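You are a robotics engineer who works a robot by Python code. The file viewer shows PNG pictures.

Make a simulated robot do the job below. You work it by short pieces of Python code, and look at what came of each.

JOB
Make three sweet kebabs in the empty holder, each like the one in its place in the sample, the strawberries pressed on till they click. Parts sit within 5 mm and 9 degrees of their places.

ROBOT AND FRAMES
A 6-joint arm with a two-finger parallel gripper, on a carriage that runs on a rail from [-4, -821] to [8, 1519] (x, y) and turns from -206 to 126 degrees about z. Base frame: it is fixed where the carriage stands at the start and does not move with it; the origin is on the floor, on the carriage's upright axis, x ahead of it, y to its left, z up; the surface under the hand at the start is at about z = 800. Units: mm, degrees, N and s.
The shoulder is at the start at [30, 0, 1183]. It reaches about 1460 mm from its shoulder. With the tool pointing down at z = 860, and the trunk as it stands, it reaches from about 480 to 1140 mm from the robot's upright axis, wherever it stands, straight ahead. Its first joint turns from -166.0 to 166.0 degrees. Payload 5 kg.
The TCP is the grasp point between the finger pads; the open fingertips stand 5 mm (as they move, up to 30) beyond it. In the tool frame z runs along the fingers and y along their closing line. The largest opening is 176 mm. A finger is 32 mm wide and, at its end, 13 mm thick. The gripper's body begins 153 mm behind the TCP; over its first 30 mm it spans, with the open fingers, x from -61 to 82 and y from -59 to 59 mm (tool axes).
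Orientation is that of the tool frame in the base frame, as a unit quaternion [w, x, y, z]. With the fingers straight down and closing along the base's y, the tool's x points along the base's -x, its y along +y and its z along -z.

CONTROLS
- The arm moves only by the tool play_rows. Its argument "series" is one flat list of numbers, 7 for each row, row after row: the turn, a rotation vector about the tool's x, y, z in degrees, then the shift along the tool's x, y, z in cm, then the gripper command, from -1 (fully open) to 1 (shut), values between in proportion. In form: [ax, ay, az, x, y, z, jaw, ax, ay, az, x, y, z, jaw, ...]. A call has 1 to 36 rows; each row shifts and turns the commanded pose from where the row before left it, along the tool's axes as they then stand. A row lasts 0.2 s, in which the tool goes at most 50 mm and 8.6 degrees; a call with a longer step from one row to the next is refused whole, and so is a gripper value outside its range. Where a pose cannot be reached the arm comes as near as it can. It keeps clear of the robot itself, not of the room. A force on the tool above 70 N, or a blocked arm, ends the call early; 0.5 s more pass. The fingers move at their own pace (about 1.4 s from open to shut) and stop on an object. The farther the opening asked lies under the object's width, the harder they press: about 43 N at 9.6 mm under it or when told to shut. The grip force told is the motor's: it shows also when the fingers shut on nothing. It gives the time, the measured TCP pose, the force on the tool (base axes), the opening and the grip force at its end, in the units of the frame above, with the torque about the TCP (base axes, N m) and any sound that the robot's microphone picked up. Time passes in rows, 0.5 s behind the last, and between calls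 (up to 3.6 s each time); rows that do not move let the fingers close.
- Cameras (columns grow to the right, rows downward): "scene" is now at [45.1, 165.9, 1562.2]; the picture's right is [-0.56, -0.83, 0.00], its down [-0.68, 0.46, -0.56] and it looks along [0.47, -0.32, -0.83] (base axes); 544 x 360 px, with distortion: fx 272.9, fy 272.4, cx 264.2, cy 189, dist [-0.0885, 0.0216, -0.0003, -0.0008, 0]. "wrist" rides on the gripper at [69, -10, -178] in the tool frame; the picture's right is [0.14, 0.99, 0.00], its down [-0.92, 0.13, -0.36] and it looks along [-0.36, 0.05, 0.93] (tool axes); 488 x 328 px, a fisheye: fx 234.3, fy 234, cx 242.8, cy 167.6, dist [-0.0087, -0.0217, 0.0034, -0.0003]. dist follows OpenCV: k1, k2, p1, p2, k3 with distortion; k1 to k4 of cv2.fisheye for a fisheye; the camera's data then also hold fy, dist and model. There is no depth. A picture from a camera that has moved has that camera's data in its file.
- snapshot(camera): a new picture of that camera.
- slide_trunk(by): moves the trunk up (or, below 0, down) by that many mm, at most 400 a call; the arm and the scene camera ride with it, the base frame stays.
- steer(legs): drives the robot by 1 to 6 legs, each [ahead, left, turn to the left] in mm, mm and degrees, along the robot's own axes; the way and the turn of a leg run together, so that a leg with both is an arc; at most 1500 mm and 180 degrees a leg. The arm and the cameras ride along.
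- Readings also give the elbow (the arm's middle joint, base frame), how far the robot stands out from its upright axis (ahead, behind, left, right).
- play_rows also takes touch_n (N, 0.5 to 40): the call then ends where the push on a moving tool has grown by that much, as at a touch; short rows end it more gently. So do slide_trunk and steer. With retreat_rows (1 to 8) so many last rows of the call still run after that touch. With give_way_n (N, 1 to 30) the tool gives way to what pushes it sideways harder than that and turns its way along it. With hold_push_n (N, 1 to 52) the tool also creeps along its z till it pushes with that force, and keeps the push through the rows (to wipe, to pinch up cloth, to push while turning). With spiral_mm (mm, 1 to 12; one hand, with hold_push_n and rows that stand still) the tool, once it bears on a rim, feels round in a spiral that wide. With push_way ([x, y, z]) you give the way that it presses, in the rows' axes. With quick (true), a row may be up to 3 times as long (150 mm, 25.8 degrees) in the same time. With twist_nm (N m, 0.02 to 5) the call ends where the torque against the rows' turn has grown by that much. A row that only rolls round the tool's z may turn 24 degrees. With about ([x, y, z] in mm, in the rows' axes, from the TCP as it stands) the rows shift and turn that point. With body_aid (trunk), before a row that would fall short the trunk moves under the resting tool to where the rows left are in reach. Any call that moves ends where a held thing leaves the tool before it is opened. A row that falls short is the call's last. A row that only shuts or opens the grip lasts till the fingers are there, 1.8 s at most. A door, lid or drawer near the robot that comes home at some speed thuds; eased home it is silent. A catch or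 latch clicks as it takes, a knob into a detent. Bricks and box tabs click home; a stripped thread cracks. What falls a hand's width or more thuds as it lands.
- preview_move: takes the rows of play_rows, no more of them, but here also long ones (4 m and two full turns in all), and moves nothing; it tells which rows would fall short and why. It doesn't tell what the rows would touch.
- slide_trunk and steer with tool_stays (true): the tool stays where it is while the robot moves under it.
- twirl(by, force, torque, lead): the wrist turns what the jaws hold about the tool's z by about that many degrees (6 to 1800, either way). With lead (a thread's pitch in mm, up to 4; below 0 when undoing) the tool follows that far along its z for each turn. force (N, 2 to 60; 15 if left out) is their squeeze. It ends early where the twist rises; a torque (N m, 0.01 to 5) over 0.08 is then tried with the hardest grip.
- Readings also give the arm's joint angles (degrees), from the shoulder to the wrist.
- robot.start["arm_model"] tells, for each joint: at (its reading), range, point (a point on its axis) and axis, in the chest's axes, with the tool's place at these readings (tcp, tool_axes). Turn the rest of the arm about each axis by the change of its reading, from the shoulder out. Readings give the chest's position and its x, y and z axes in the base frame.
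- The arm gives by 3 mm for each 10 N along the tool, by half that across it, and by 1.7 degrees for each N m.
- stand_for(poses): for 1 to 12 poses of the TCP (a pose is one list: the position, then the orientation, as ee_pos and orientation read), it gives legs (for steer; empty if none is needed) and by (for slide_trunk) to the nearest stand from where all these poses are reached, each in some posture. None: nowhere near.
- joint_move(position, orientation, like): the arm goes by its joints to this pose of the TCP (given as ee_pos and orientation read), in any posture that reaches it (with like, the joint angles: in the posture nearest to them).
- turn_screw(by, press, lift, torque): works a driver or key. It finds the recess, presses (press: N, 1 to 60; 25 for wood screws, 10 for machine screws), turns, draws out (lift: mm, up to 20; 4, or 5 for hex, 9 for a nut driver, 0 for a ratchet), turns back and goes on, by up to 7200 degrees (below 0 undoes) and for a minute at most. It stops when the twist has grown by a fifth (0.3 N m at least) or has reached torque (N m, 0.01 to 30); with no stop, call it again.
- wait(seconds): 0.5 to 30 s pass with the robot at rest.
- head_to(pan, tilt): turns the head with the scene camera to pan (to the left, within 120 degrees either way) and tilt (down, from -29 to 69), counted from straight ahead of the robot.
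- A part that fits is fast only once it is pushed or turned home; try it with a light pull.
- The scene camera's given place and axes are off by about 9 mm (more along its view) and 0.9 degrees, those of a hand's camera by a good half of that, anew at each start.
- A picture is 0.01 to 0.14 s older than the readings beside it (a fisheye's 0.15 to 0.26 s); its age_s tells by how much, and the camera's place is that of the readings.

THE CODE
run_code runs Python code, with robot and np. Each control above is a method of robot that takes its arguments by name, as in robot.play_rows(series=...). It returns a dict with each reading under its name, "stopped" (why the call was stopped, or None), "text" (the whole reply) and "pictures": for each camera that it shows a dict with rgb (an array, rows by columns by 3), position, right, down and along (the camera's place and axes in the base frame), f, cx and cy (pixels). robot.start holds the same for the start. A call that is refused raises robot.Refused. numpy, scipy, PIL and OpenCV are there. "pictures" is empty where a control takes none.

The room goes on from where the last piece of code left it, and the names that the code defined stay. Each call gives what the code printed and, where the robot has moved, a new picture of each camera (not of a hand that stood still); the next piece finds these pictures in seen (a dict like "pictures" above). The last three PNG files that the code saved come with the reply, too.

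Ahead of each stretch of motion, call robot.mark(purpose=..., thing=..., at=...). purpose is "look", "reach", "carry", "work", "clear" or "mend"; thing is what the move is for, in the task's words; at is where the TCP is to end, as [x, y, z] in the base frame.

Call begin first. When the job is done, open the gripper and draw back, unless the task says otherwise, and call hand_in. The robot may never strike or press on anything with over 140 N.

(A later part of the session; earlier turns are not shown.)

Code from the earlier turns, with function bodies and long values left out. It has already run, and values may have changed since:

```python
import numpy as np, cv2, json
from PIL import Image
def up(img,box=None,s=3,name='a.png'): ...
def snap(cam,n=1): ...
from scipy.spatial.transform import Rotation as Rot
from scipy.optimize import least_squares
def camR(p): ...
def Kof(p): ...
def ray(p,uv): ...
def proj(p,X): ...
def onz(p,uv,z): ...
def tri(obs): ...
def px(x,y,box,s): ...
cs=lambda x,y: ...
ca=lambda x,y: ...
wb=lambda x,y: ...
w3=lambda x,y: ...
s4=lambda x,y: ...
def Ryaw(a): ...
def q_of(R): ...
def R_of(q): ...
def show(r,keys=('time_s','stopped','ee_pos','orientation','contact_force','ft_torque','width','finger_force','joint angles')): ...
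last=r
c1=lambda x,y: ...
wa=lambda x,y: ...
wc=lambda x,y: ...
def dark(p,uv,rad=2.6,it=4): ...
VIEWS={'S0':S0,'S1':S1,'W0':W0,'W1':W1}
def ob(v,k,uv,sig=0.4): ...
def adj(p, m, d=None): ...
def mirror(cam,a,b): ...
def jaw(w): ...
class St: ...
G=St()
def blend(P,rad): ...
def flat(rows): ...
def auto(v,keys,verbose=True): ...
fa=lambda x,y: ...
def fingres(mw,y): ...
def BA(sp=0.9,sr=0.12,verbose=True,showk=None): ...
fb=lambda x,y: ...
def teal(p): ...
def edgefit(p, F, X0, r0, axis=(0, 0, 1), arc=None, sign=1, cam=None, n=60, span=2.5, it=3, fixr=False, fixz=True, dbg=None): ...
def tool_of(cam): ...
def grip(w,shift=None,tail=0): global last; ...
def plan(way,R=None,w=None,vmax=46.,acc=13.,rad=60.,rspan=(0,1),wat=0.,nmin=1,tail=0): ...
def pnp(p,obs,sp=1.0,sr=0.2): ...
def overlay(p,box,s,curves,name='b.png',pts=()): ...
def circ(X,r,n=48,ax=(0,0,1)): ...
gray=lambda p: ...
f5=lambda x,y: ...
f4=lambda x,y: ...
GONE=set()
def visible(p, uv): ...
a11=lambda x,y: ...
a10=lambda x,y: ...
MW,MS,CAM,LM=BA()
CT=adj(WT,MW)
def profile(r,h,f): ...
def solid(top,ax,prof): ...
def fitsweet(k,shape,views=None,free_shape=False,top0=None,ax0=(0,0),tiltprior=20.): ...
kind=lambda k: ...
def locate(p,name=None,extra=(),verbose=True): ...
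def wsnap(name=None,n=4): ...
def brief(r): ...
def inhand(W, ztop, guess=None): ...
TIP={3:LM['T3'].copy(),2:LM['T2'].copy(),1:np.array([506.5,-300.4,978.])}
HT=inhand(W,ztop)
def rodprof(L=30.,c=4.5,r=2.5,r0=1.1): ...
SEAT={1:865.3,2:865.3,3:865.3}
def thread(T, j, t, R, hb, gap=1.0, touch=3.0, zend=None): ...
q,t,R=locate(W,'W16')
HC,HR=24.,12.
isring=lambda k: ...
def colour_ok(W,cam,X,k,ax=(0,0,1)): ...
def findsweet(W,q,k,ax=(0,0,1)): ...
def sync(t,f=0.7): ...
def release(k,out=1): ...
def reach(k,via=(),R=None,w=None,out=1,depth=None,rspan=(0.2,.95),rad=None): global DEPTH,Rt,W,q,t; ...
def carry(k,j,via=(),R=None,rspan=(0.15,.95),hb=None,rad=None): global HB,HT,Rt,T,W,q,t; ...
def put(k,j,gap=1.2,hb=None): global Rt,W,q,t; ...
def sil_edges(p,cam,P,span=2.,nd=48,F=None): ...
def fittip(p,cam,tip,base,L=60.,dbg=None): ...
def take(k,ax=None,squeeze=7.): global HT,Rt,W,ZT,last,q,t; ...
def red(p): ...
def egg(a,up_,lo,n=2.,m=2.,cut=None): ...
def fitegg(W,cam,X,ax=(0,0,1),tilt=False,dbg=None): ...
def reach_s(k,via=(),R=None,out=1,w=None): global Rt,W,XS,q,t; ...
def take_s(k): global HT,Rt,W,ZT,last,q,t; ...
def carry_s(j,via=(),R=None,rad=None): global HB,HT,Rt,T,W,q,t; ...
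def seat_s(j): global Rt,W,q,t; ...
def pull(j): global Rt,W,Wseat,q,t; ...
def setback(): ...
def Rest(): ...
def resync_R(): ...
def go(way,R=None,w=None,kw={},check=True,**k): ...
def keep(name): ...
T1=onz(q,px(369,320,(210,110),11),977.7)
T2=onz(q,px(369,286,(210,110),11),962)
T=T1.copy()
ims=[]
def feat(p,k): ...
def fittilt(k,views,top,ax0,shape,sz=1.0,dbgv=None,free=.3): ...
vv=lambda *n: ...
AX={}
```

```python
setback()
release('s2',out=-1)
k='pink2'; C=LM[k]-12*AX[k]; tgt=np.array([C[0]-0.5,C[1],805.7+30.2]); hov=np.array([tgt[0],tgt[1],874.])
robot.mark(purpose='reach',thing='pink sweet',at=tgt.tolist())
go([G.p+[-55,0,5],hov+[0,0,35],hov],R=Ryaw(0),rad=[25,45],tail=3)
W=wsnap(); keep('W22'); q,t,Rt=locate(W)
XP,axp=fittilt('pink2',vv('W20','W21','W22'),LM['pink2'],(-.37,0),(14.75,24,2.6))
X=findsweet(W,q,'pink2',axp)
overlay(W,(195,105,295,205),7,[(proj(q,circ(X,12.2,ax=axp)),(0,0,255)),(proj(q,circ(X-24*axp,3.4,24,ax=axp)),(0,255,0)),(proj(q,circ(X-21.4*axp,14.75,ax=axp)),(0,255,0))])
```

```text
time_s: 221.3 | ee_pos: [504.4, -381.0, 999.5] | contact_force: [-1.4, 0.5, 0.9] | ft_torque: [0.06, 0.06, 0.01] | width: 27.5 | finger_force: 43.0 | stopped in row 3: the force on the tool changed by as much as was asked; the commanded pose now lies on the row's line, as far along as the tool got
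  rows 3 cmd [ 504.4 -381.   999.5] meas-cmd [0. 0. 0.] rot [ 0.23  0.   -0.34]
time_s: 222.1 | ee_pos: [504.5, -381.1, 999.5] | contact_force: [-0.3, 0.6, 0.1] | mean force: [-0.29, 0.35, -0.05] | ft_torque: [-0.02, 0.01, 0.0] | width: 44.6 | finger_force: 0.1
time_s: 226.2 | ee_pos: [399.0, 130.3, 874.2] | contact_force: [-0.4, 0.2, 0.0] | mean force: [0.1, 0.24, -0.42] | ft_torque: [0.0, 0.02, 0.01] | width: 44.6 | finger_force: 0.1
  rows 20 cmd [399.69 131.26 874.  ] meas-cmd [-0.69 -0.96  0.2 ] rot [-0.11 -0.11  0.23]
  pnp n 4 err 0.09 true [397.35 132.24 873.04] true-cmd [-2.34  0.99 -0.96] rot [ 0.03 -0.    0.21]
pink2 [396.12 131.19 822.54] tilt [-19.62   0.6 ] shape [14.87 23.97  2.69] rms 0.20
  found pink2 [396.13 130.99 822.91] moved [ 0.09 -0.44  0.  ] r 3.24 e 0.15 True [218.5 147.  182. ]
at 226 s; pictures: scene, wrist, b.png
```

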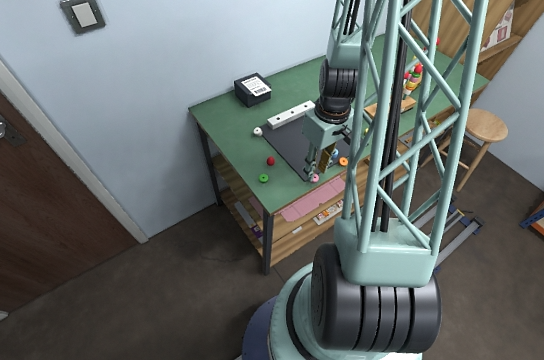

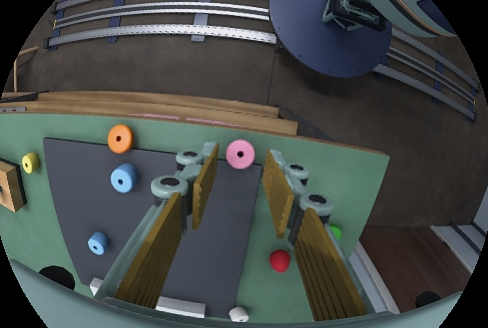

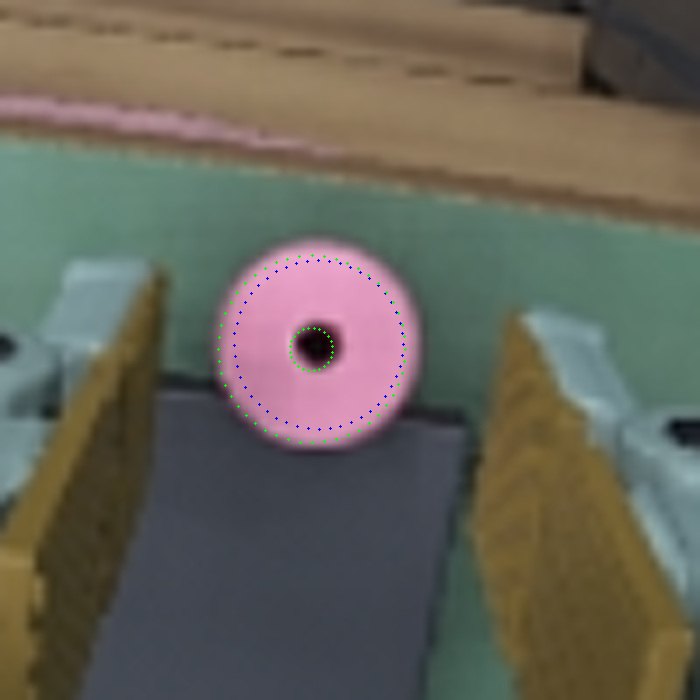

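```python
def take_at(k,X,ax,tgt,w):
    global W,q,t,Rt,ZT,HT,last,AXT
    G.p=t.copy(); Rk=G.R; G.R=Rest(); rows,p,R,_=plan([tgt],R=Rk,vmax=12,acc=6)
    rows=np.r_[rows,[[0]*6+[jaw(G.w)]],[[0]*6+[jaw(w)]]*3]
    last=robot.play_rows(series=flat(rows)); brief(last); G.p=p; G.w=w; G.R=R
    if last['stopped']: raise Exception('stopped')
    GONE.add(k); W=wsnap(); q,t,Rt=locate(W); sync(t)
    Xt=Rt.T@(X-t); AXT=Rt.T@ax; ZT=Xt[2]; print('  expected in hand',Xt,AXT)
    HT=inhand(W,ZT,guess=Xt)
    overlay(W,(205,125,285,205),9,[(proj(CT,circ(HT-2.6*AXT,14.8 if not isring(k) else 15.5,ax=AXT)),(0,0,255)),(proj(CT,circ(HT-(HR if isring(k) else HC)*AXT,3.4,24,ax=AXT)),(0,255,0))])
AX['pink2']=np.array([-np.sin(np.radians(20)),0,np.cos(np.radians(20))]); X[2]=822.7
C=X-12*AX['pink2']; take_at('pink2',X,AX['pink2'],np.array([C[0]-.5,C[1],805.7+30.2]),22.)
```

```text
time_s: 229.2 | ee_pos: [401.9, 128.4, 837.3] | contact_force: [-1.8, -0.1, 1.9] | mean force: [-0.68, 0.01, 3.29] | ft_torque: [-0.03, -0.02, -0.03] | width: 26.3 | finger_force: 15.2
  pnp n 3 err 0.14 true [400.03 130.34 835.87] true-cmd [ 0.29 -0.65 -0.03] rot [ 0.13  0.23 -0.22]
  expected in hand [ 3.85  0.6  13.19] [ 0.35  0.   -0.94]
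  in hand [ 3.88 -0.78 13.19] [ 4.11 -0.76 13.19] r 3.33 e 0.14
at 229 s; pictures: scene, wrist, b.png
```

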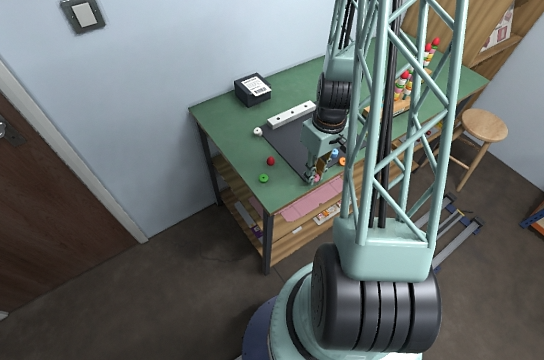

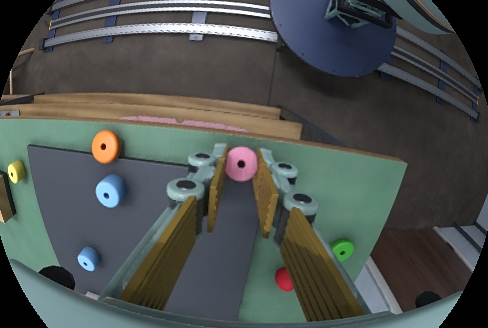

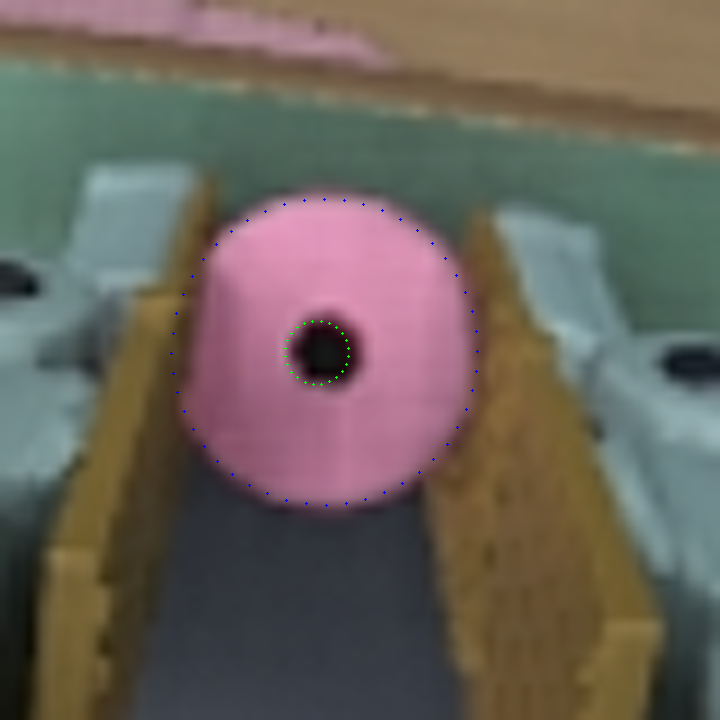

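```python
Rp=Rot.from_euler('y',20.2,degrees=True).as_matrix()@Ryaw(0); print(Rp@AXT)
hb0=HT-HC*AXT; hov=TIP[1]+[25,0,20.]-Rp@hb0
robot.mark(purpose='carry',thing='pink sweet',at=(np.r_[TIP[1][:2],SEAT[1]]-Rp@hb0).tolist())
go([G.p+[0,0,70],[500,-170,1040],hov],R=Rp,rad=[45,60],rspan=(.15,.95),tail=3)
W=wsnap(); q,t,Rt=locate(W)
overlay(W,(205,115,285,195),11,[(proj(CT,circ(HT-2.6*AXT,14.8,ax=AXT)),(0,0,255)),(proj(CT,circ(HT-HC*AXT,3.4,24,ax=AXT)),(0,255,0)),(proj(CT,circ(HT,3.4,24,ax=AXT)),(255,255,0))],pts=[(proj(q,TIP[1]),(255,0,0))])
up(W['rgb'],(225,120,260,175),20,'a.png')
```

```text
[-0.  0.  1.]
time_s: 233.3 | ee_pos: [542.1, -299.9, 1033.9] | contact_force: [-0.2, 0.8, 0.5] | mean force: [0.16, -0.24, -0.09] | ft_torque: [0.01, 0.04, -0.02] | width: 25.9 | finger_force: 15.1
  rows 19 cmd [ 540.1  -299.67 1032.46] meas-cmd [ 2.   -0.23  1.44] rot [-0.02 -0.05 -0.11]
  pnp n 5 err 0.09 true [ 541.5  -298.69 1032.94] true-cmd [1.4  0.98 0.47] rot [ 0.19 -0.01 -0.23]
at 233 s; pictures: scene, wrist, b.png, a.png
```

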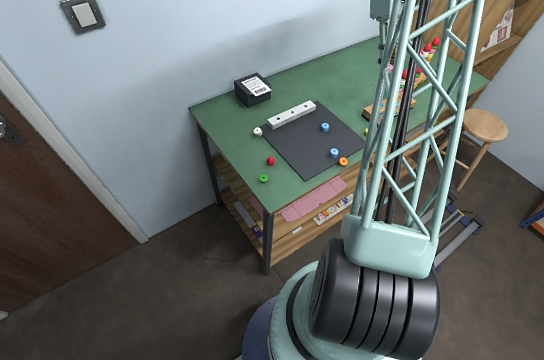

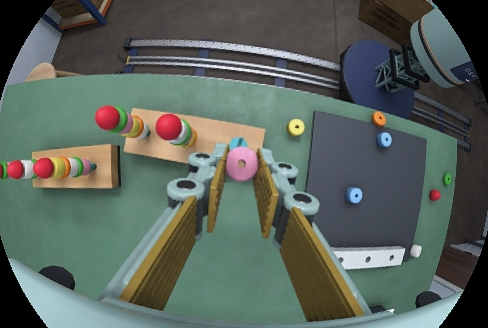

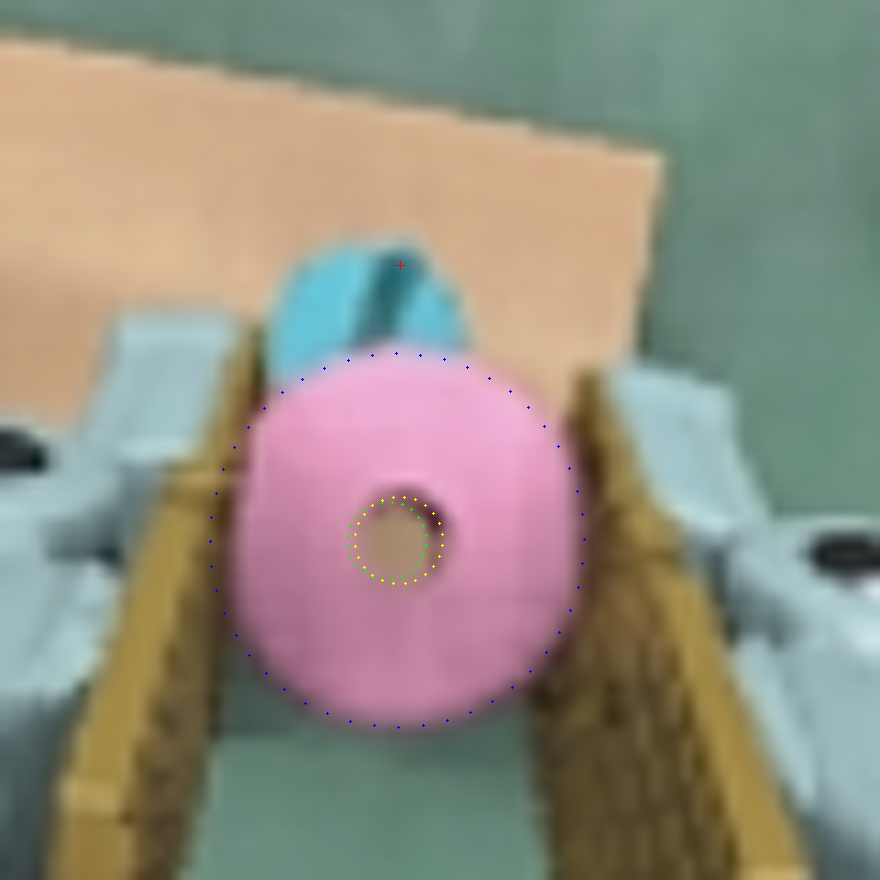

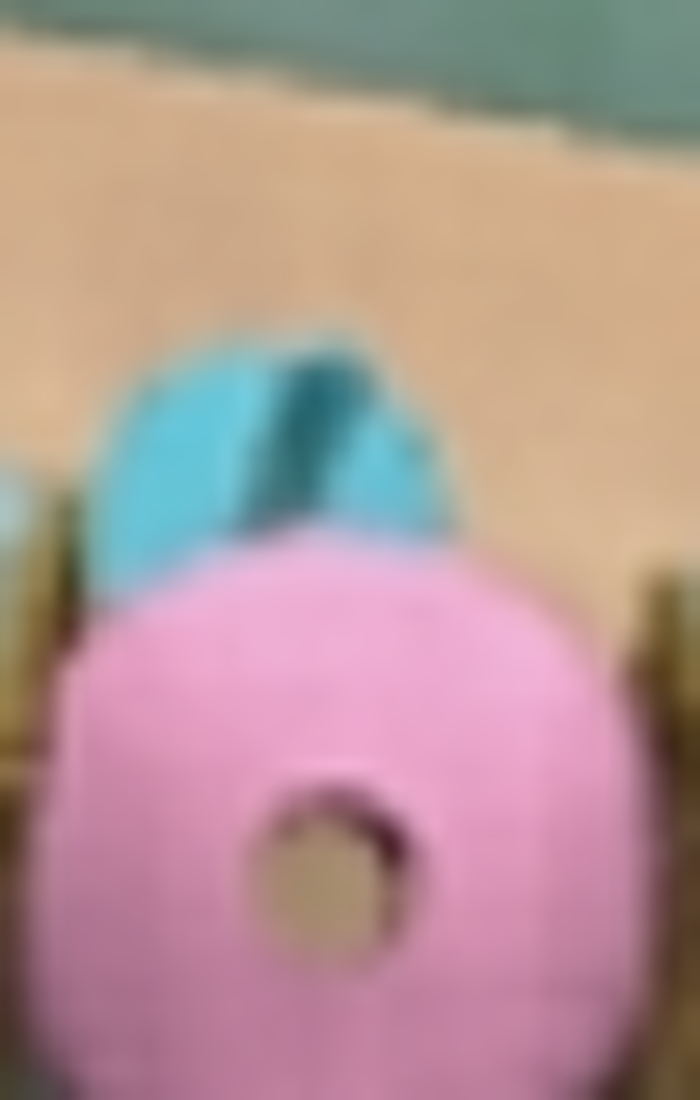

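```python
T=onz(q,px(401,267,(205,115),11),977.5); print(T); HB=hb0+[0.1,0.2,0]
put('pink2',1)
```

```text
[ 506.84 -300.34  977.5 ]
  shift [-26.17  -1.22] end [ 515.11 -299.93  902.13]
time_s: 239.9 | ee_pos: [517.4, -303.0, 901.4] | contact_force: [-1.1, -0.6, -0.8] | ft_torque: [0.0, 0.01, -0.02] | width: 25.9 | finger_force: 14.8
  rows 32 cmd [ 515.11 -299.93  902.13] meas-cmd [ 2.29 -3.07 -0.73] rot [-0.02 -0.05 -0.11]
  pnp n 5 err 0.15 true [ 516.54 -301.47  901.56] true-cmd [ 1.43 -1.54 -0.57] rot [ 0.21  0.14 -0.26]
  bottom at 866.7, seat 866.0
at 240 s; pictures: scene, wrist, a.png
```

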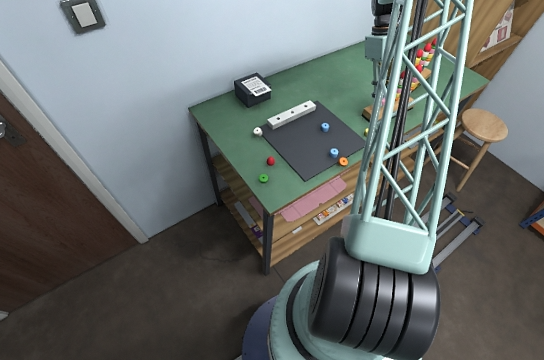

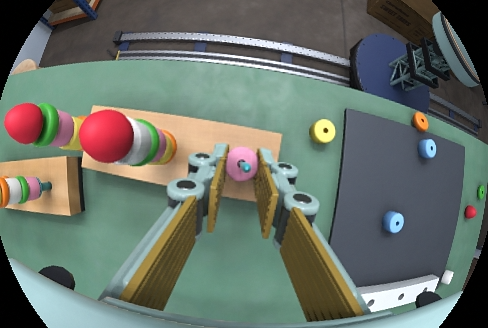

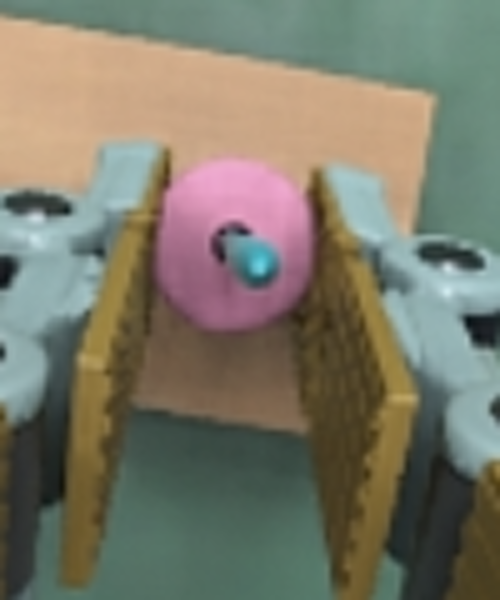

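```python
release('pink2'); reach('gr3',depth=8.,rspan=(.25,.8)); take('gr3'); carry('gr3',1,via=[[545,-120,1040]])
```

```text
time_s: 240.7 | ee_pos: [517.4, -303.0, 901.4] | contact_force: [0.3, 0.2, -0.8] | mean force: [-0.09, 0.01, 0.11] | ft_torque: [-0.02, -0.01, 0.0] | width: 43.7 | finger_force: 0.0
time_s: 245.0 | ee_pos: [502.0, 269.3, 854.0] | contact_force: [-0.7, 0.2, 0.0] | mean force: [0.36, -0.03, -0.38] | ft_torque: [0.03, -0.02, 0.0] | width: 43.7 | finger_force: 0.1
  rows 21 cmd [501.61 269.78 853.57] meas-cmd [ 0.39 -0.48  0.43] rot [0.11 0.11 0.23]
  pnp n 2 err 0.13 true [500.03 269.87 853.78] true-cmd [-1.58  0.09  0.21] rot [0.34 0.35 0.16]
  found gr3 [502.19 269.63 807.37] moved [ 0.58 -0.15  0.  ] r 3.49 e 0.18 True [ 57. 137.  55.]
time_s: 247.3 | ee_pos: [502.8, 266.0, 830.5] | contact_force: [0.1, -0.1, 0.2] | mean force: [-0.08, 0.14, -0.11] | ft_torque: [-0.01, -0.02, 0.03] | width: 34.1 | finger_force: 39.0
  pnp n 0 err -1.00 true [502.34 268.46 829.19] true-cmd [ 0.16 -1.17 -0.38] rot [0.19 0.12 0.38]
  in hand [-0.33 -0.56 21.82] [-0.63 -0.3  21.82] r 3.59 e 0.10
time_s: 251.6 | ee_pos: [526.2, -301.0, 1033.6] | contact_force: [0.8, 0.0, -0.5] | mean force: [0.19, -0.26, -0.21] | ft_torque: [0.0, 0.0, 0.0] | width: 34.1 | finger_force: 38.6
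  rows 21 cmd [ 526.07 -300.15 1031.32] meas-cmd [ 0.13 -0.85  2.28] rot [0.11 0.11 0.23]
  pnp n 5 err 0.07 true [ 524.45 -299.38 1032.67] true-cmd [-1.62  0.77  1.34] rot [0.18 0.23 0.17]
  in hand [-1.36 -0.11 21.82] [-0.28 -0.38 21.82] r 3.77 e 0.10
  tip [ 506.23 -299.96  977.5 ] moved [-0.47  0.49  0.  ] bias -0.22 e 0.09
at 252 s; pictures: scene, wrist, b.png
```

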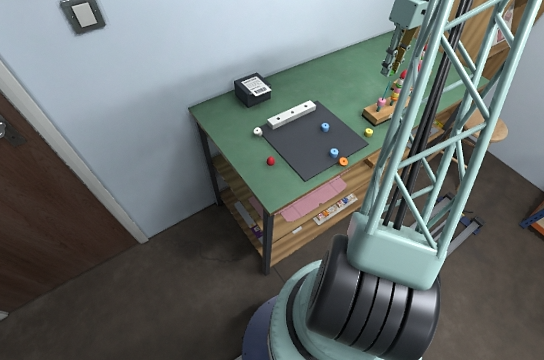

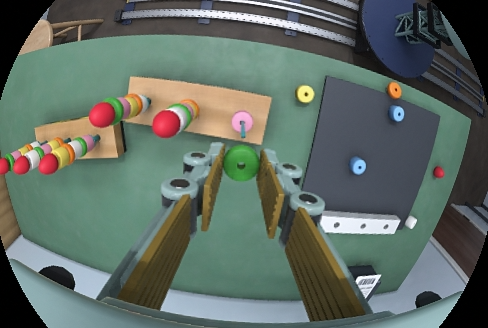

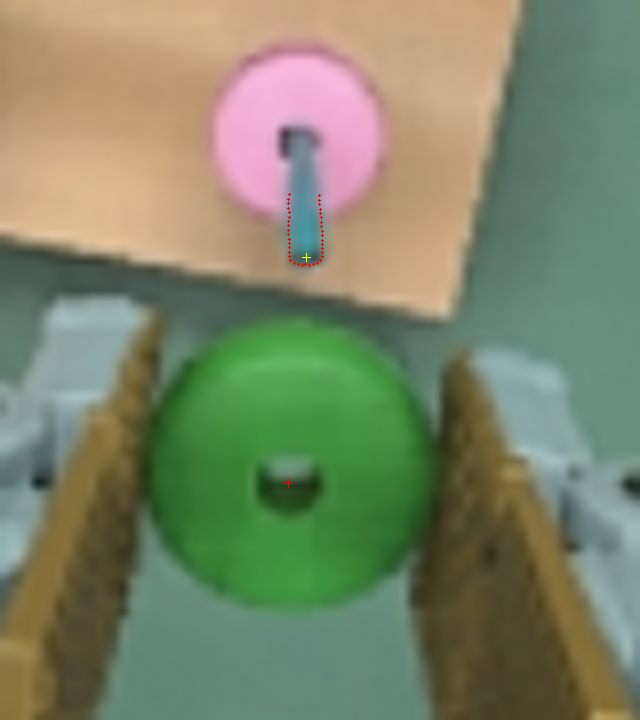

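```python
HB[:2]=[-0.55,-0.33]
put('gr3',1)
robot.mark(purpose='clear',thing='green ring',at=(G.p+[55,0,12]).tolist()); grip(46.)
Rw=Rot.from_euler('x',-23,degrees=True).as_matrix()@Ryaw(0)
reach('white1',R=Rw,depth=12.5,w=42.,rspan=(.3,.92))
keep('W23'); XP,axp=fittilt('white1',vv('W3','W6','W9','W23'),LM['white1'],(0,.42),(14.75,24,2.6))
X=findsweet(W,q,'white1',axp)
overlay(W,(195,105,295,205),7,[(proj(q,circ(X-2.6*axp,14.75,ax=axp)),(0,0,255)),(proj(q,circ(X-21.4*axp,14.75,ax=axp)),(0,255,0))])
```

```text
shift [-18.63  -0.35] end [ 505.84 -299.87  925.02]
time_s: 257.4 | ee_pos: [506.8, -301.9, 924.7] | contact_force: [-0.4, -0.8, 0.2] | ft_torque: [0.0, 0.01, 0.03] | width: 34.1 | finger_force: 38.7 | stopped in row 26: the force on the tool changed by as much as was asked; the commanded pose now lies on the row's line, as far along as the tool got
  rows 26 cmd [ 506.8 -301.9  924.7] meas-cmd [0. 0. 0.] rot [-0.11 -0.23 -0.34]
  pnp n 5 err 0.08 true [ 505.57 -299.66  924.19] true-cmd [-1.23  2.24 -0.51] rot [ 0.02 -0.13 -0.31]
  bottom at 890.4, seat 890.0
time_s: 257.9 | ee_pos: [506.9, -301.9, 924.7] | contact_force: [0.1, -0.1, -0.4] | mean force: [-0.09, -0.11, 0.44] | ft_torque: [-0.01, -0.03, 0.01] | width: 45.7 | finger_force: 0.0
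time_s: 262.0 | ee_pos: [692.1, 189.0, 869.5] | contact_force: [0.2, 0.1, -0.3] | mean force: [0.17, -0.04, -0.43] | ft_torque: [-0.01, 0.01, 0.0] | width: 42.1 | finger_force: 0.1
  rows 20 cmd [691.54 189.7  865.86] meas-cmd [ 0.56 -0.7   3.64] rot [-0.07 -0.27 -0.18]
  pnp n 3 err 0.14 true [691.9  191.71 867.57] true-cmd [0.36 2.01 1.72] rot [ 0.19 -0.06 -0.26]
white1 [691.94 171.33 823.99] tilt [ 0.82 23.23] shape [14.62 24.01  2.73] rms 1.29
  found white1 [692.23 171.57 823.33] moved [ 0.69 -0.08  0.  ] r 3.46 e 0.19 True [172.  174.5 179.5]
at 262 s; pictures: scene, wrist, a.png, b.png
```

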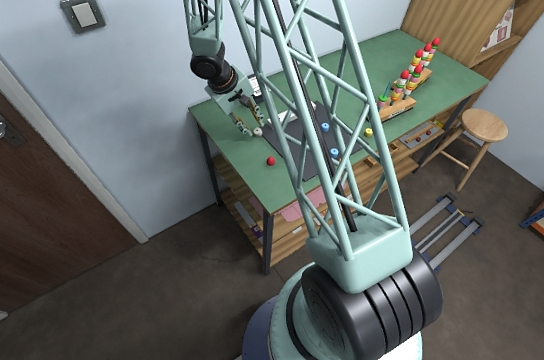

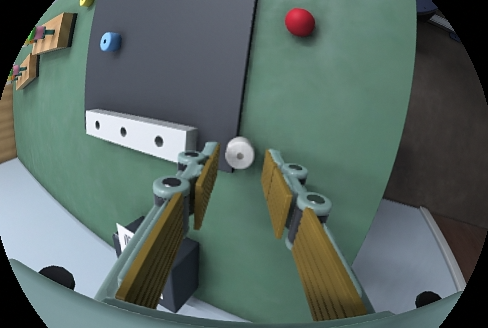

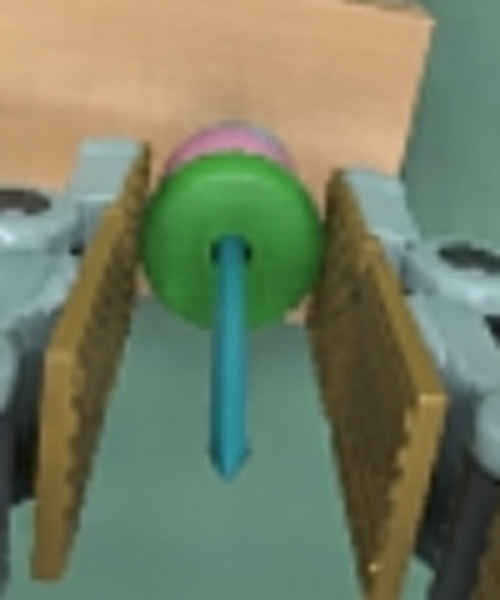

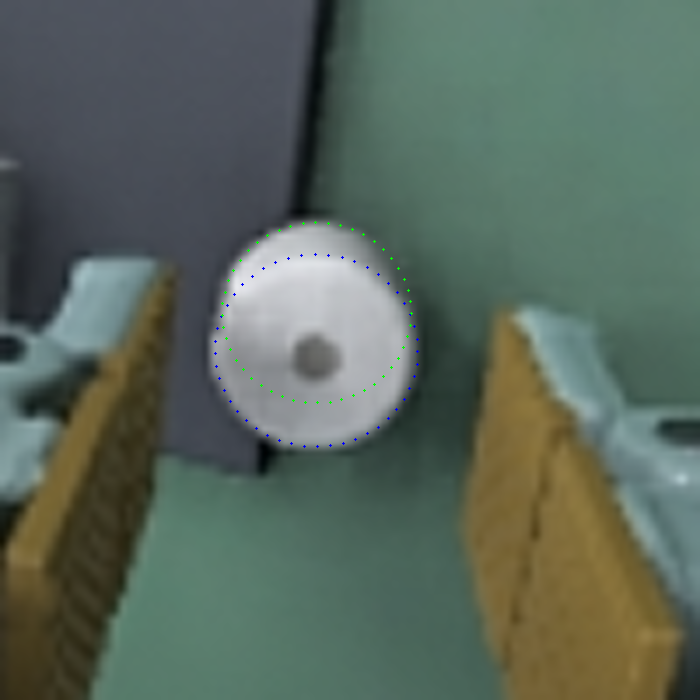

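```python
LM['white1']=np.array([692.1,171.5,823.4])
take('white1')
up(W['rgb'],(205,125,285,205),7,'a.png')
carry('white1',1,via=[[570,-170,1045]],rspan=(.12,.8))
```

```text
found white1 [692.2 171.6 823.4] moved [0.1 0.1 0. ] r 3.45 e 0.19 True [172.  174.5 179.5]
time_s: 264.1 | ee_pos: [694.1, 175.9, 839.7] | contact_force: [-0.3, 1.0, 0.6] | mean force: [0.11, 0.16, -0.32] | ft_torque: [-0.01, -0.05, 0.0] | width: 29.7 | finger_force: 27.2
  pnp n 1 err 0.04 true [692.85 177.72 837.22] true-cmd [ 0.65 -0.8  -2.48] rot [ 0.27  0.02 -0.23]
  in hand [-1.61 -6.25 15.11] [-2.33 -5.54 15.11] r 3.20 e 0.52
time_s: 268.2 | ee_pos: [524.0, -298.2, 1036.6] | contact_force: [-0.7, 0.0, 0.4] | mean force: [0.36, 0.01, -0.16] | ft_torque: [0.02, 0.02, 0.01] | width: 29.7 | finger_force: 27.4
  rows 20 cmd [ 522.37 -294.91 1036.61] meas-cmd [ 1.63 -3.29 -0.01] rot [0.   0.23 0.23]
  pnp n 5 err 0.06 true [ 522.52 -296.76 1035.5 ] true-cmd [ 0.15 -1.85 -1.11] rot [0.08 0.37 0.09]
  in hand [ 1.31 -0.48 15.11] [ 0.82 -0.52 15.11] r 3.48 e 0.16
  tip [ 506.04 -299.78  977.5 ] moved [-0.66  0.67  0.  ] bias -0.20 e 0.16
at 268 s; pictures: scene, wrist, a.png, b.png
```

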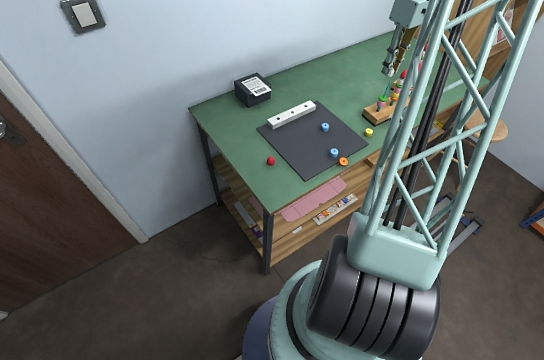

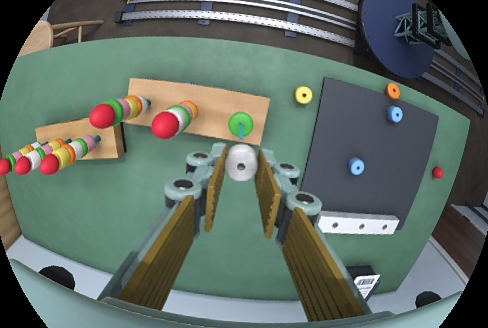

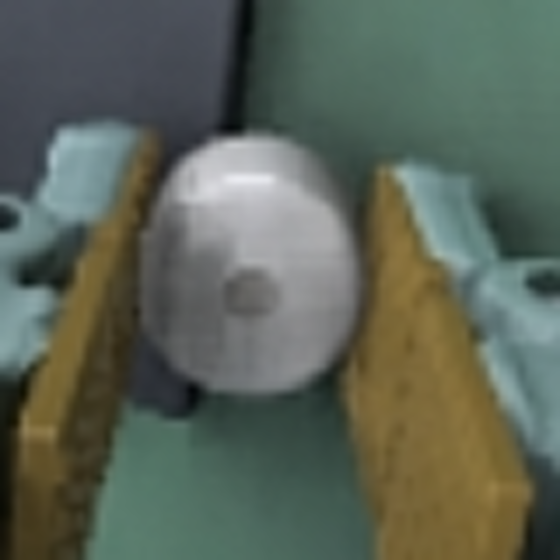

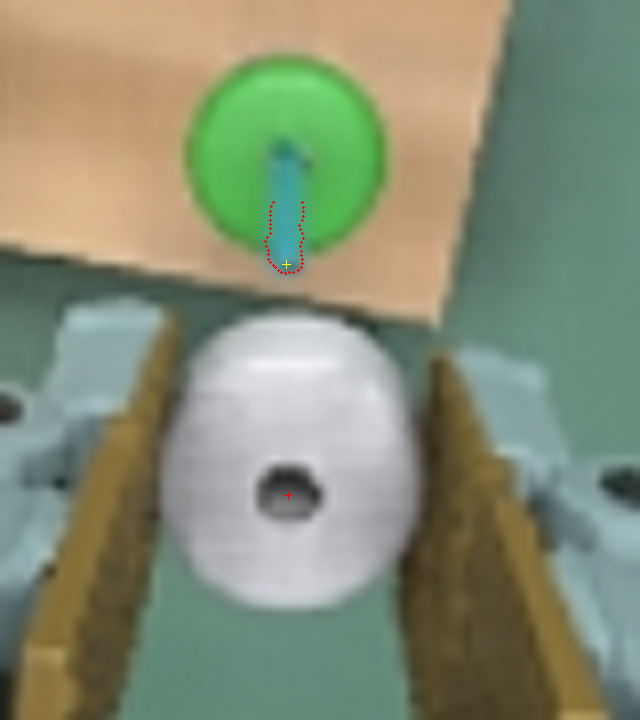

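```python
HB=np.array([0.3,-0.15,40.5])
put('white1',1)
release('white1',out=-1)
Ro=Rot.from_euler('y',-17.5,degrees=True).as_matrix()@Ryaw(0)
reach('or3',R=Ro,depth=7.5,out=-1,rspan=(.3,.92))
keep('W24'); XP,axp=fittilt('or3',vv('W10','W11','W20','W22','W24'),LM['or3'],(-.31,0),(16.6,11.,4.4))
X=findsweet(W,q,'or3',axp)
overlay(W,(195,105,295,205),7,[(proj(q,circ(X-5.5*axp,16.6,ax=axp)),(0,0,255)),(proj(q,circ(X,3.4,24,ax=axp)),(0,255,0))])
```

```text
shift [-15.92  -2.93] end [ 506.67 -299.85  943.7 ]
time_s: 273.0 | ee_pos: [508.1, -301.2, 946.2] | contact_force: [-0.7, 0.5, -0.9] | ft_torque: [-0.02, -0.05, 0.02] | width: 29.7 | finger_force: 27.3
  rows 23 cmd [ 506.67 -299.85  943.7 ] meas-cmd [ 1.43 -1.35  2.5 ] rot [-0.23 -0.11  0.23]
  pnp n 5 err 0.09 true [ 507.44 -300.36  946.2 ] true-cmd [ 0.77 -0.51  2.51] rot [-0.05  0.12  0.16]
  bottom at 905.7, seat 902.0
time_s: 273.8 | ee_pos: [508.1, -301.1, 946.2] | contact_force: [-0.4, -0.2, -0.7] | mean force: [0.05, -0.28, 0.01] | ft_torque: [-0.01, -0.03, 0.02] | width: 43.6 | finger_force: 0.2
Traceback (most recent call last):
  File "code73", line 6, in <module>
    reach('or3',R=Ro,depth=7.5,out=-1,rspan=(.3,.92))
    ~~~~~^^^^^^^^^^^^^^^^^^^^^^^^^^^^^^^^^^^^^^^^^^^^
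  File "code39", line 27, in reach
    go(way,R=R,w=w,wat=0.4,rad=rad or [25]+[50]*len(via)+[45],rspan=rspan,tail=1)
    ~~^^^^^^^^^^^^^^^^^^^^^^^^^^^^^^^^^^^^^^^^^^^^^^^^^^^^^^^^^^^^^^^^^^^^^^^^^^^
  File "code58", line 10, in go
    G.R=Rest(); return _go(way,Rk,w,kw,check,**k)
                       ~~~^^^^^^^^^^^^^^^^^^^^^^^
  File "code10", line 43, in go
    if 'would fall short: row' in pv: raise Exception(pv)
                                      ^^^^^^^^^^^^^^^^^^^
Exception: would fall short: row 11 (row 11: joint 6 at its end (1 is at the shoulder); short by 7.0 mm and 1.0 degrees; another posture of the arm reaches the last pose; with body_aid the robot looks for a place from which the rows are in reach)
at 274 s; pictures: scene, wrist, a.png
```

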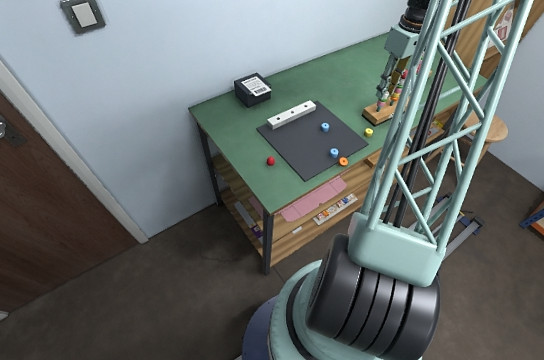

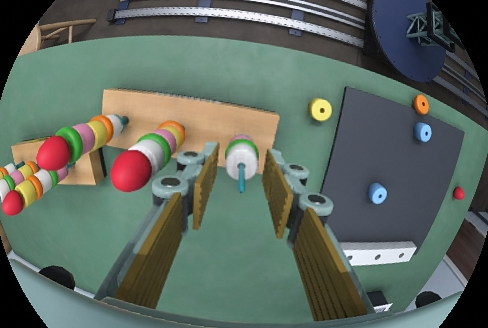

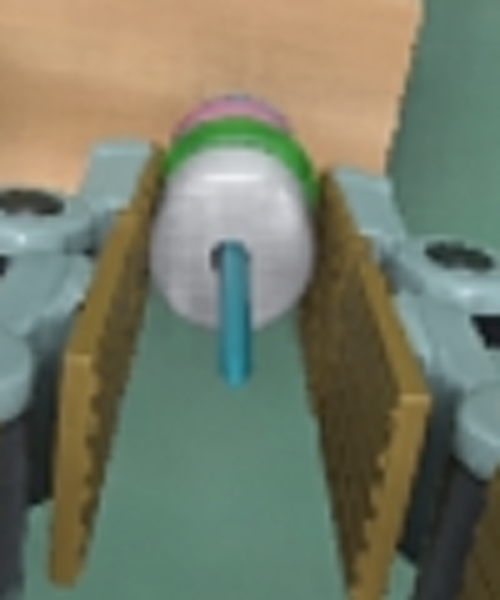

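```python
AM=robot.start['arm_model']; act=[0,1,3,4,5,6]
def fk(a):
    R=np.eye(3); tt=np.zeros(3)
    for i,j in enumerate(act):
        Rj=Rot.from_rotvec(np.array(AM['axis'][j])*np.radians(a[i]-AM['at'][j])).as_matrix(); pj=np.array(AM['point'][j])
        tt=tt+R@(pj-Rj@pj); R=R@Rj
    return R@np.array(AM['tcp'])+tt+np.array([1.6,416.2,1183]),R@np.array(AM['tool_axes']).T
def ik(p,R,a0):
    def f(a):
        pp,RR=fk(a); return np.r_[pp-p,300*Rot.from_matrix(RR@R.T).as_rotvec()]
    return least_squares(f,a0).x
a0=np.array(last['joint angles'])[act]; print(a0,fk(a0)[0])
for th in (17.5,12,9,6,0):
    R=Rot.from_euler('y',-th,degrees=True).as_matrix()@Ryaw(0); ax=-R[:,2]; C=LM['or3']-5.5*AX['or3']
    a=a0.copy()
    out=[]
    for s_ in np.linspace(0,1,8): a=ik(G.p+(C+ax*85-G.p)*s_,Rot.from_euler('y',-th*s_,degrees=True).as_matrix()@Ryaw(0),a)
    for d in (85,50,28): a=ik(C+ax*d,R,a); out.append(a.round(0))
    print(th,*out)
```

```text
[ 56.5  47.   89.9  -0.1  42.8 -56.5] [ 506.97 -302.6   947.38]
17.5 [  60.   37.  141.  113.   17. -173.] [  59.   41.  140.  124.   18. -183.] [  59.   44.  140.  129.   19. -188.]
12 [  57.   36.  138.   97.   10. -153.] [  56.   40.  138.  116.   11. -171.] [  55.   43.  137.  125.   12. -180.]
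9 [  55.   36.  137.   75.    8. -130.] [  54.   40.  136.  103.    7. -157.] [  54.   42.  136.  118.    8. -172.]
6 [ 53.  36. 135.  43.   7. -96.] [  52.   40.  135.   73.    5. -125.] [  52.   42.  135.   99.    5. -151.]
0 [ 49.  37. 132.  -0.  12. -49.] [ 49.  40. 132.  -0.   8. -49.] [ 49.  43. 132.  -0.   6. -49.]
at 274 s; pictures: none, as the robot has not moved
```

```python
tgt=np.array([393.5,-10.5,802.3+30.2]); hov=np.array([tgt[0],tgt[1],863.])
robot.mark(purpose='reach',thing='orange ring',at=tgt.tolist())
go([G.p+[-55,0,5],hov+[0,0,35],hov],R=Ryaw(0),rad=[25,45],tail=3)
W=wsnap(); keep('W24'); q,t,Rt=locate(W)
XP,axp=fittilt('or3',vv('W10','W11','W20','W22','W24'),LM['or3'],(-.31,0),(16.6,11.,4.4))
X=findsweet(W,q,'or3',axp)
edge=np.array([[412.5,y,803.] for y in np.arange(-60,40,2.)])
overlay(W,(195,105,295,205),8,[(proj(q,circ(X-5.5*axp,16.6,ax=axp)),(0,0,255)),(proj(q,circ(X,3.4,24,ax=axp)),(0,255,0)),(proj(q,edge),(255,0,0))])
print(last['joint angles'])
```

```text
time_s: 276.9 | ee_pos: [397.7, -9.4, 865.9] | contact_force: [-0.6, 0.1, -0.4] | mean force: [0.24, -0.3, -0.34] | ft_torque: [0.0, -0.05, -0.02] | width: 43.6 | finger_force: 0.1
  rows 15 cmd [393.5 -10.5 863. ] meas-cmd [4.2 1.1 2.9] rot [ 0.34  0.   -0.34]
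  pnp n 1 err 0.02 true [395.39  -7.53 864.6 ] true-cmd [1.89 2.97 1.6 ] rot [ 0.47  0.18 -0.32]
or3 [398.36 -10.91 811.92] tilt [-17.68  -2.31] shape [16.8   9.37  4.43] rms 0.53
  found or3 [398.57 -10.54 811.63] moved [0.14 0.07 0.  ] r 3.34 e 0.14 True [232.  141.5  86. ]
[49.7, 39.3, 0.0, 132.0, 1.8, 8.9, -51.1]
at 277 s; pictures: scene, wrist, b.png
```

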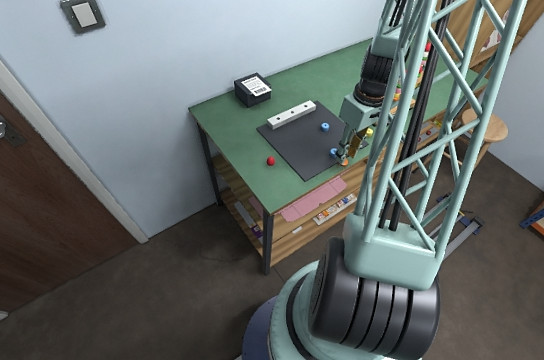

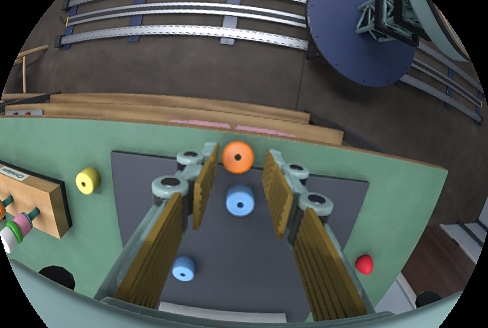

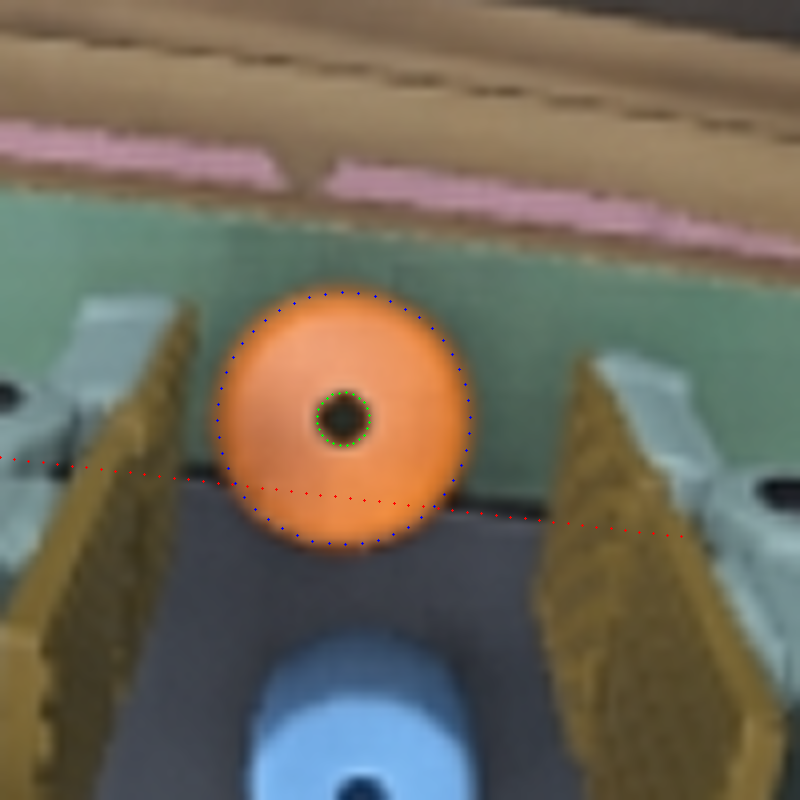

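```python
AX['or3']=np.array([-np.sin(np.radians(17.5)),0,np.cos(np.radians(17.5))])
take_at('or3',X,AX['or3'],np.array([393.6,X[1],802.5+30.2]),24.)
```

```text
time_s: 279.3 | ee_pos: [395.4, -12.8, 834.4] | contact_force: [-0.1, 0.6, 2.3] | mean force: [-0.29, -0.07, 0.88] | ft_torque: [0.04, -0.02, 0.02] | width: 34.2 | finger_force: 39.1
  pnp n 1 err 0.03 true [393.9  -11.34 831.7 ] true-cmd [ 0.3 -0.8 -1. ] rot [0.09 0.44 0.11]
  expected in hand [-4.82  0.76 20.04] [ 0.31  0.   -0.95]
  in hand [-4.51 -0.29 20.04] [-4.53 -0.26 20.04] r 3.36 e 0.15
at 279 s; pictures: scene, wrist, b.png
```

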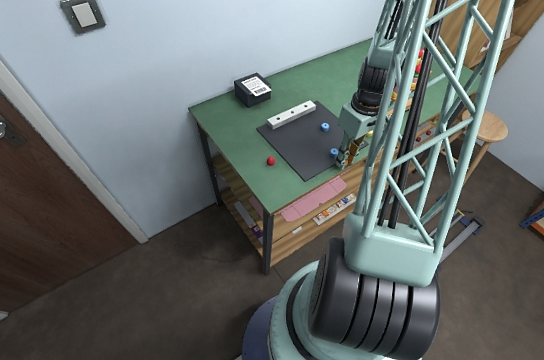

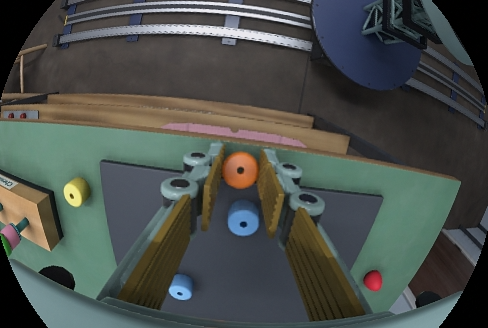

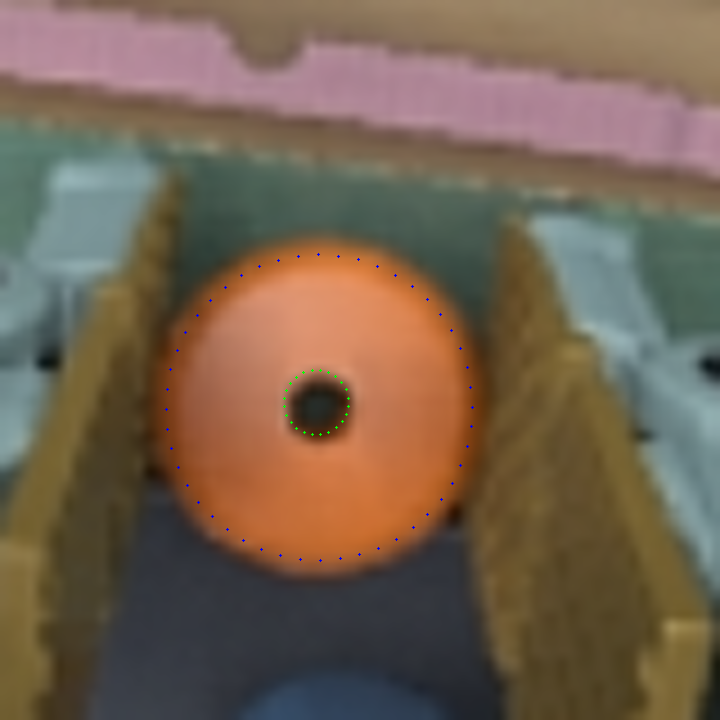

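```python
Rp=Rot.from_euler('y',18,degrees=True).as_matrix()@Ryaw(0)
hb0=HT-HR*AXT; hov=TIP[1]+[28,0,20.]-Rp@hb0
way=[G.p+[0,0,70],[490,-190,1035],hov]
rows,_,_,_=plan(way,Rp,rad=[45,60],rspan=(.3,.97)); a=np.array(last['joint angles'])[act]
for P_,R_ in zip(G.Pn,G.Rn): a=ik(P_,R_,a); print(a.round(0),end=' ')
robot.mark(purpose='carry',thing='orange ring',at=(np.r_[TIP[1][:2],SEAT[1]]-Rp@hb0).tolist())
go(way,R=Rp,rad=[45,60],rspan=(.3,.97),tail=3)
W=wsnap(); q,t,Rt=locate(W)
overlay(W,(205,115,285,195),11,[(proj(CT,circ(HT-5.5*AXT,16.6,ax=AXT)),(0,0,255)),(proj(CT,circ(HT-HR*AXT,3.4,24,ax=AXT)),(0,255,0)),(proj(CT,circ(HT,3.4,24,ax=AXT)),(255,255,0))],pts=[(proj(q,TIP[1]),(255,0,0))])
up(W['rgb'],(222,120,262,180),16,'a.png')
```

```text
[ 50.  43. 132.  -0.   5. -50.] [ 50.  42. 132.  -0.   6. -50.] [ 50.  40. 132.  -0.   8. -50.] [ 50.  37. 131.  -0.  11. -50.] [ 50.  35. 128.  -0.  17. -50.] [ 50.  34. 122.  -3.  25. -47.] [ 50.  35. 116.  -5.  32. -46.] [ 50.  36. 109.  -7.  39. -44.] [ 50.  37. 102.  -9.  46. -43.] [ 50.  40.  95. -10.  53. -43.] [ 50.  43.  87. -12.  59. -43.] [ 50.  47.  80. -13.  64. -43.] [ 50.  49.  76. -14.  67. -43.] [ 50.  50.  74. -15.  69. -43.] time_s: 282.6 | ee_pos: [537.5, -301.9, 1030.3] | contact_force: [0.3, 0.7, -0.5] | mean force: [0.19, -0.52, -0.23] | ft_torque: [-0.01, -0.03, 0.02] | width: 34.2 | finger_force: 38.4
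  rows 16 cmd [ 536.6  -300.16 1029.95] meas-cmd [ 0.9  -1.74  0.35] rot [ 0.   -0.28  0.  ]
  pnp n 3 err 0.07 true [ 536.64 -300.56 1031.38] true-cmd [ 0.04 -0.4   1.43] rot [ 0.13 -0.22 -0.07]
at 283 s; pictures: scene, wrist, b.png, a.png
```

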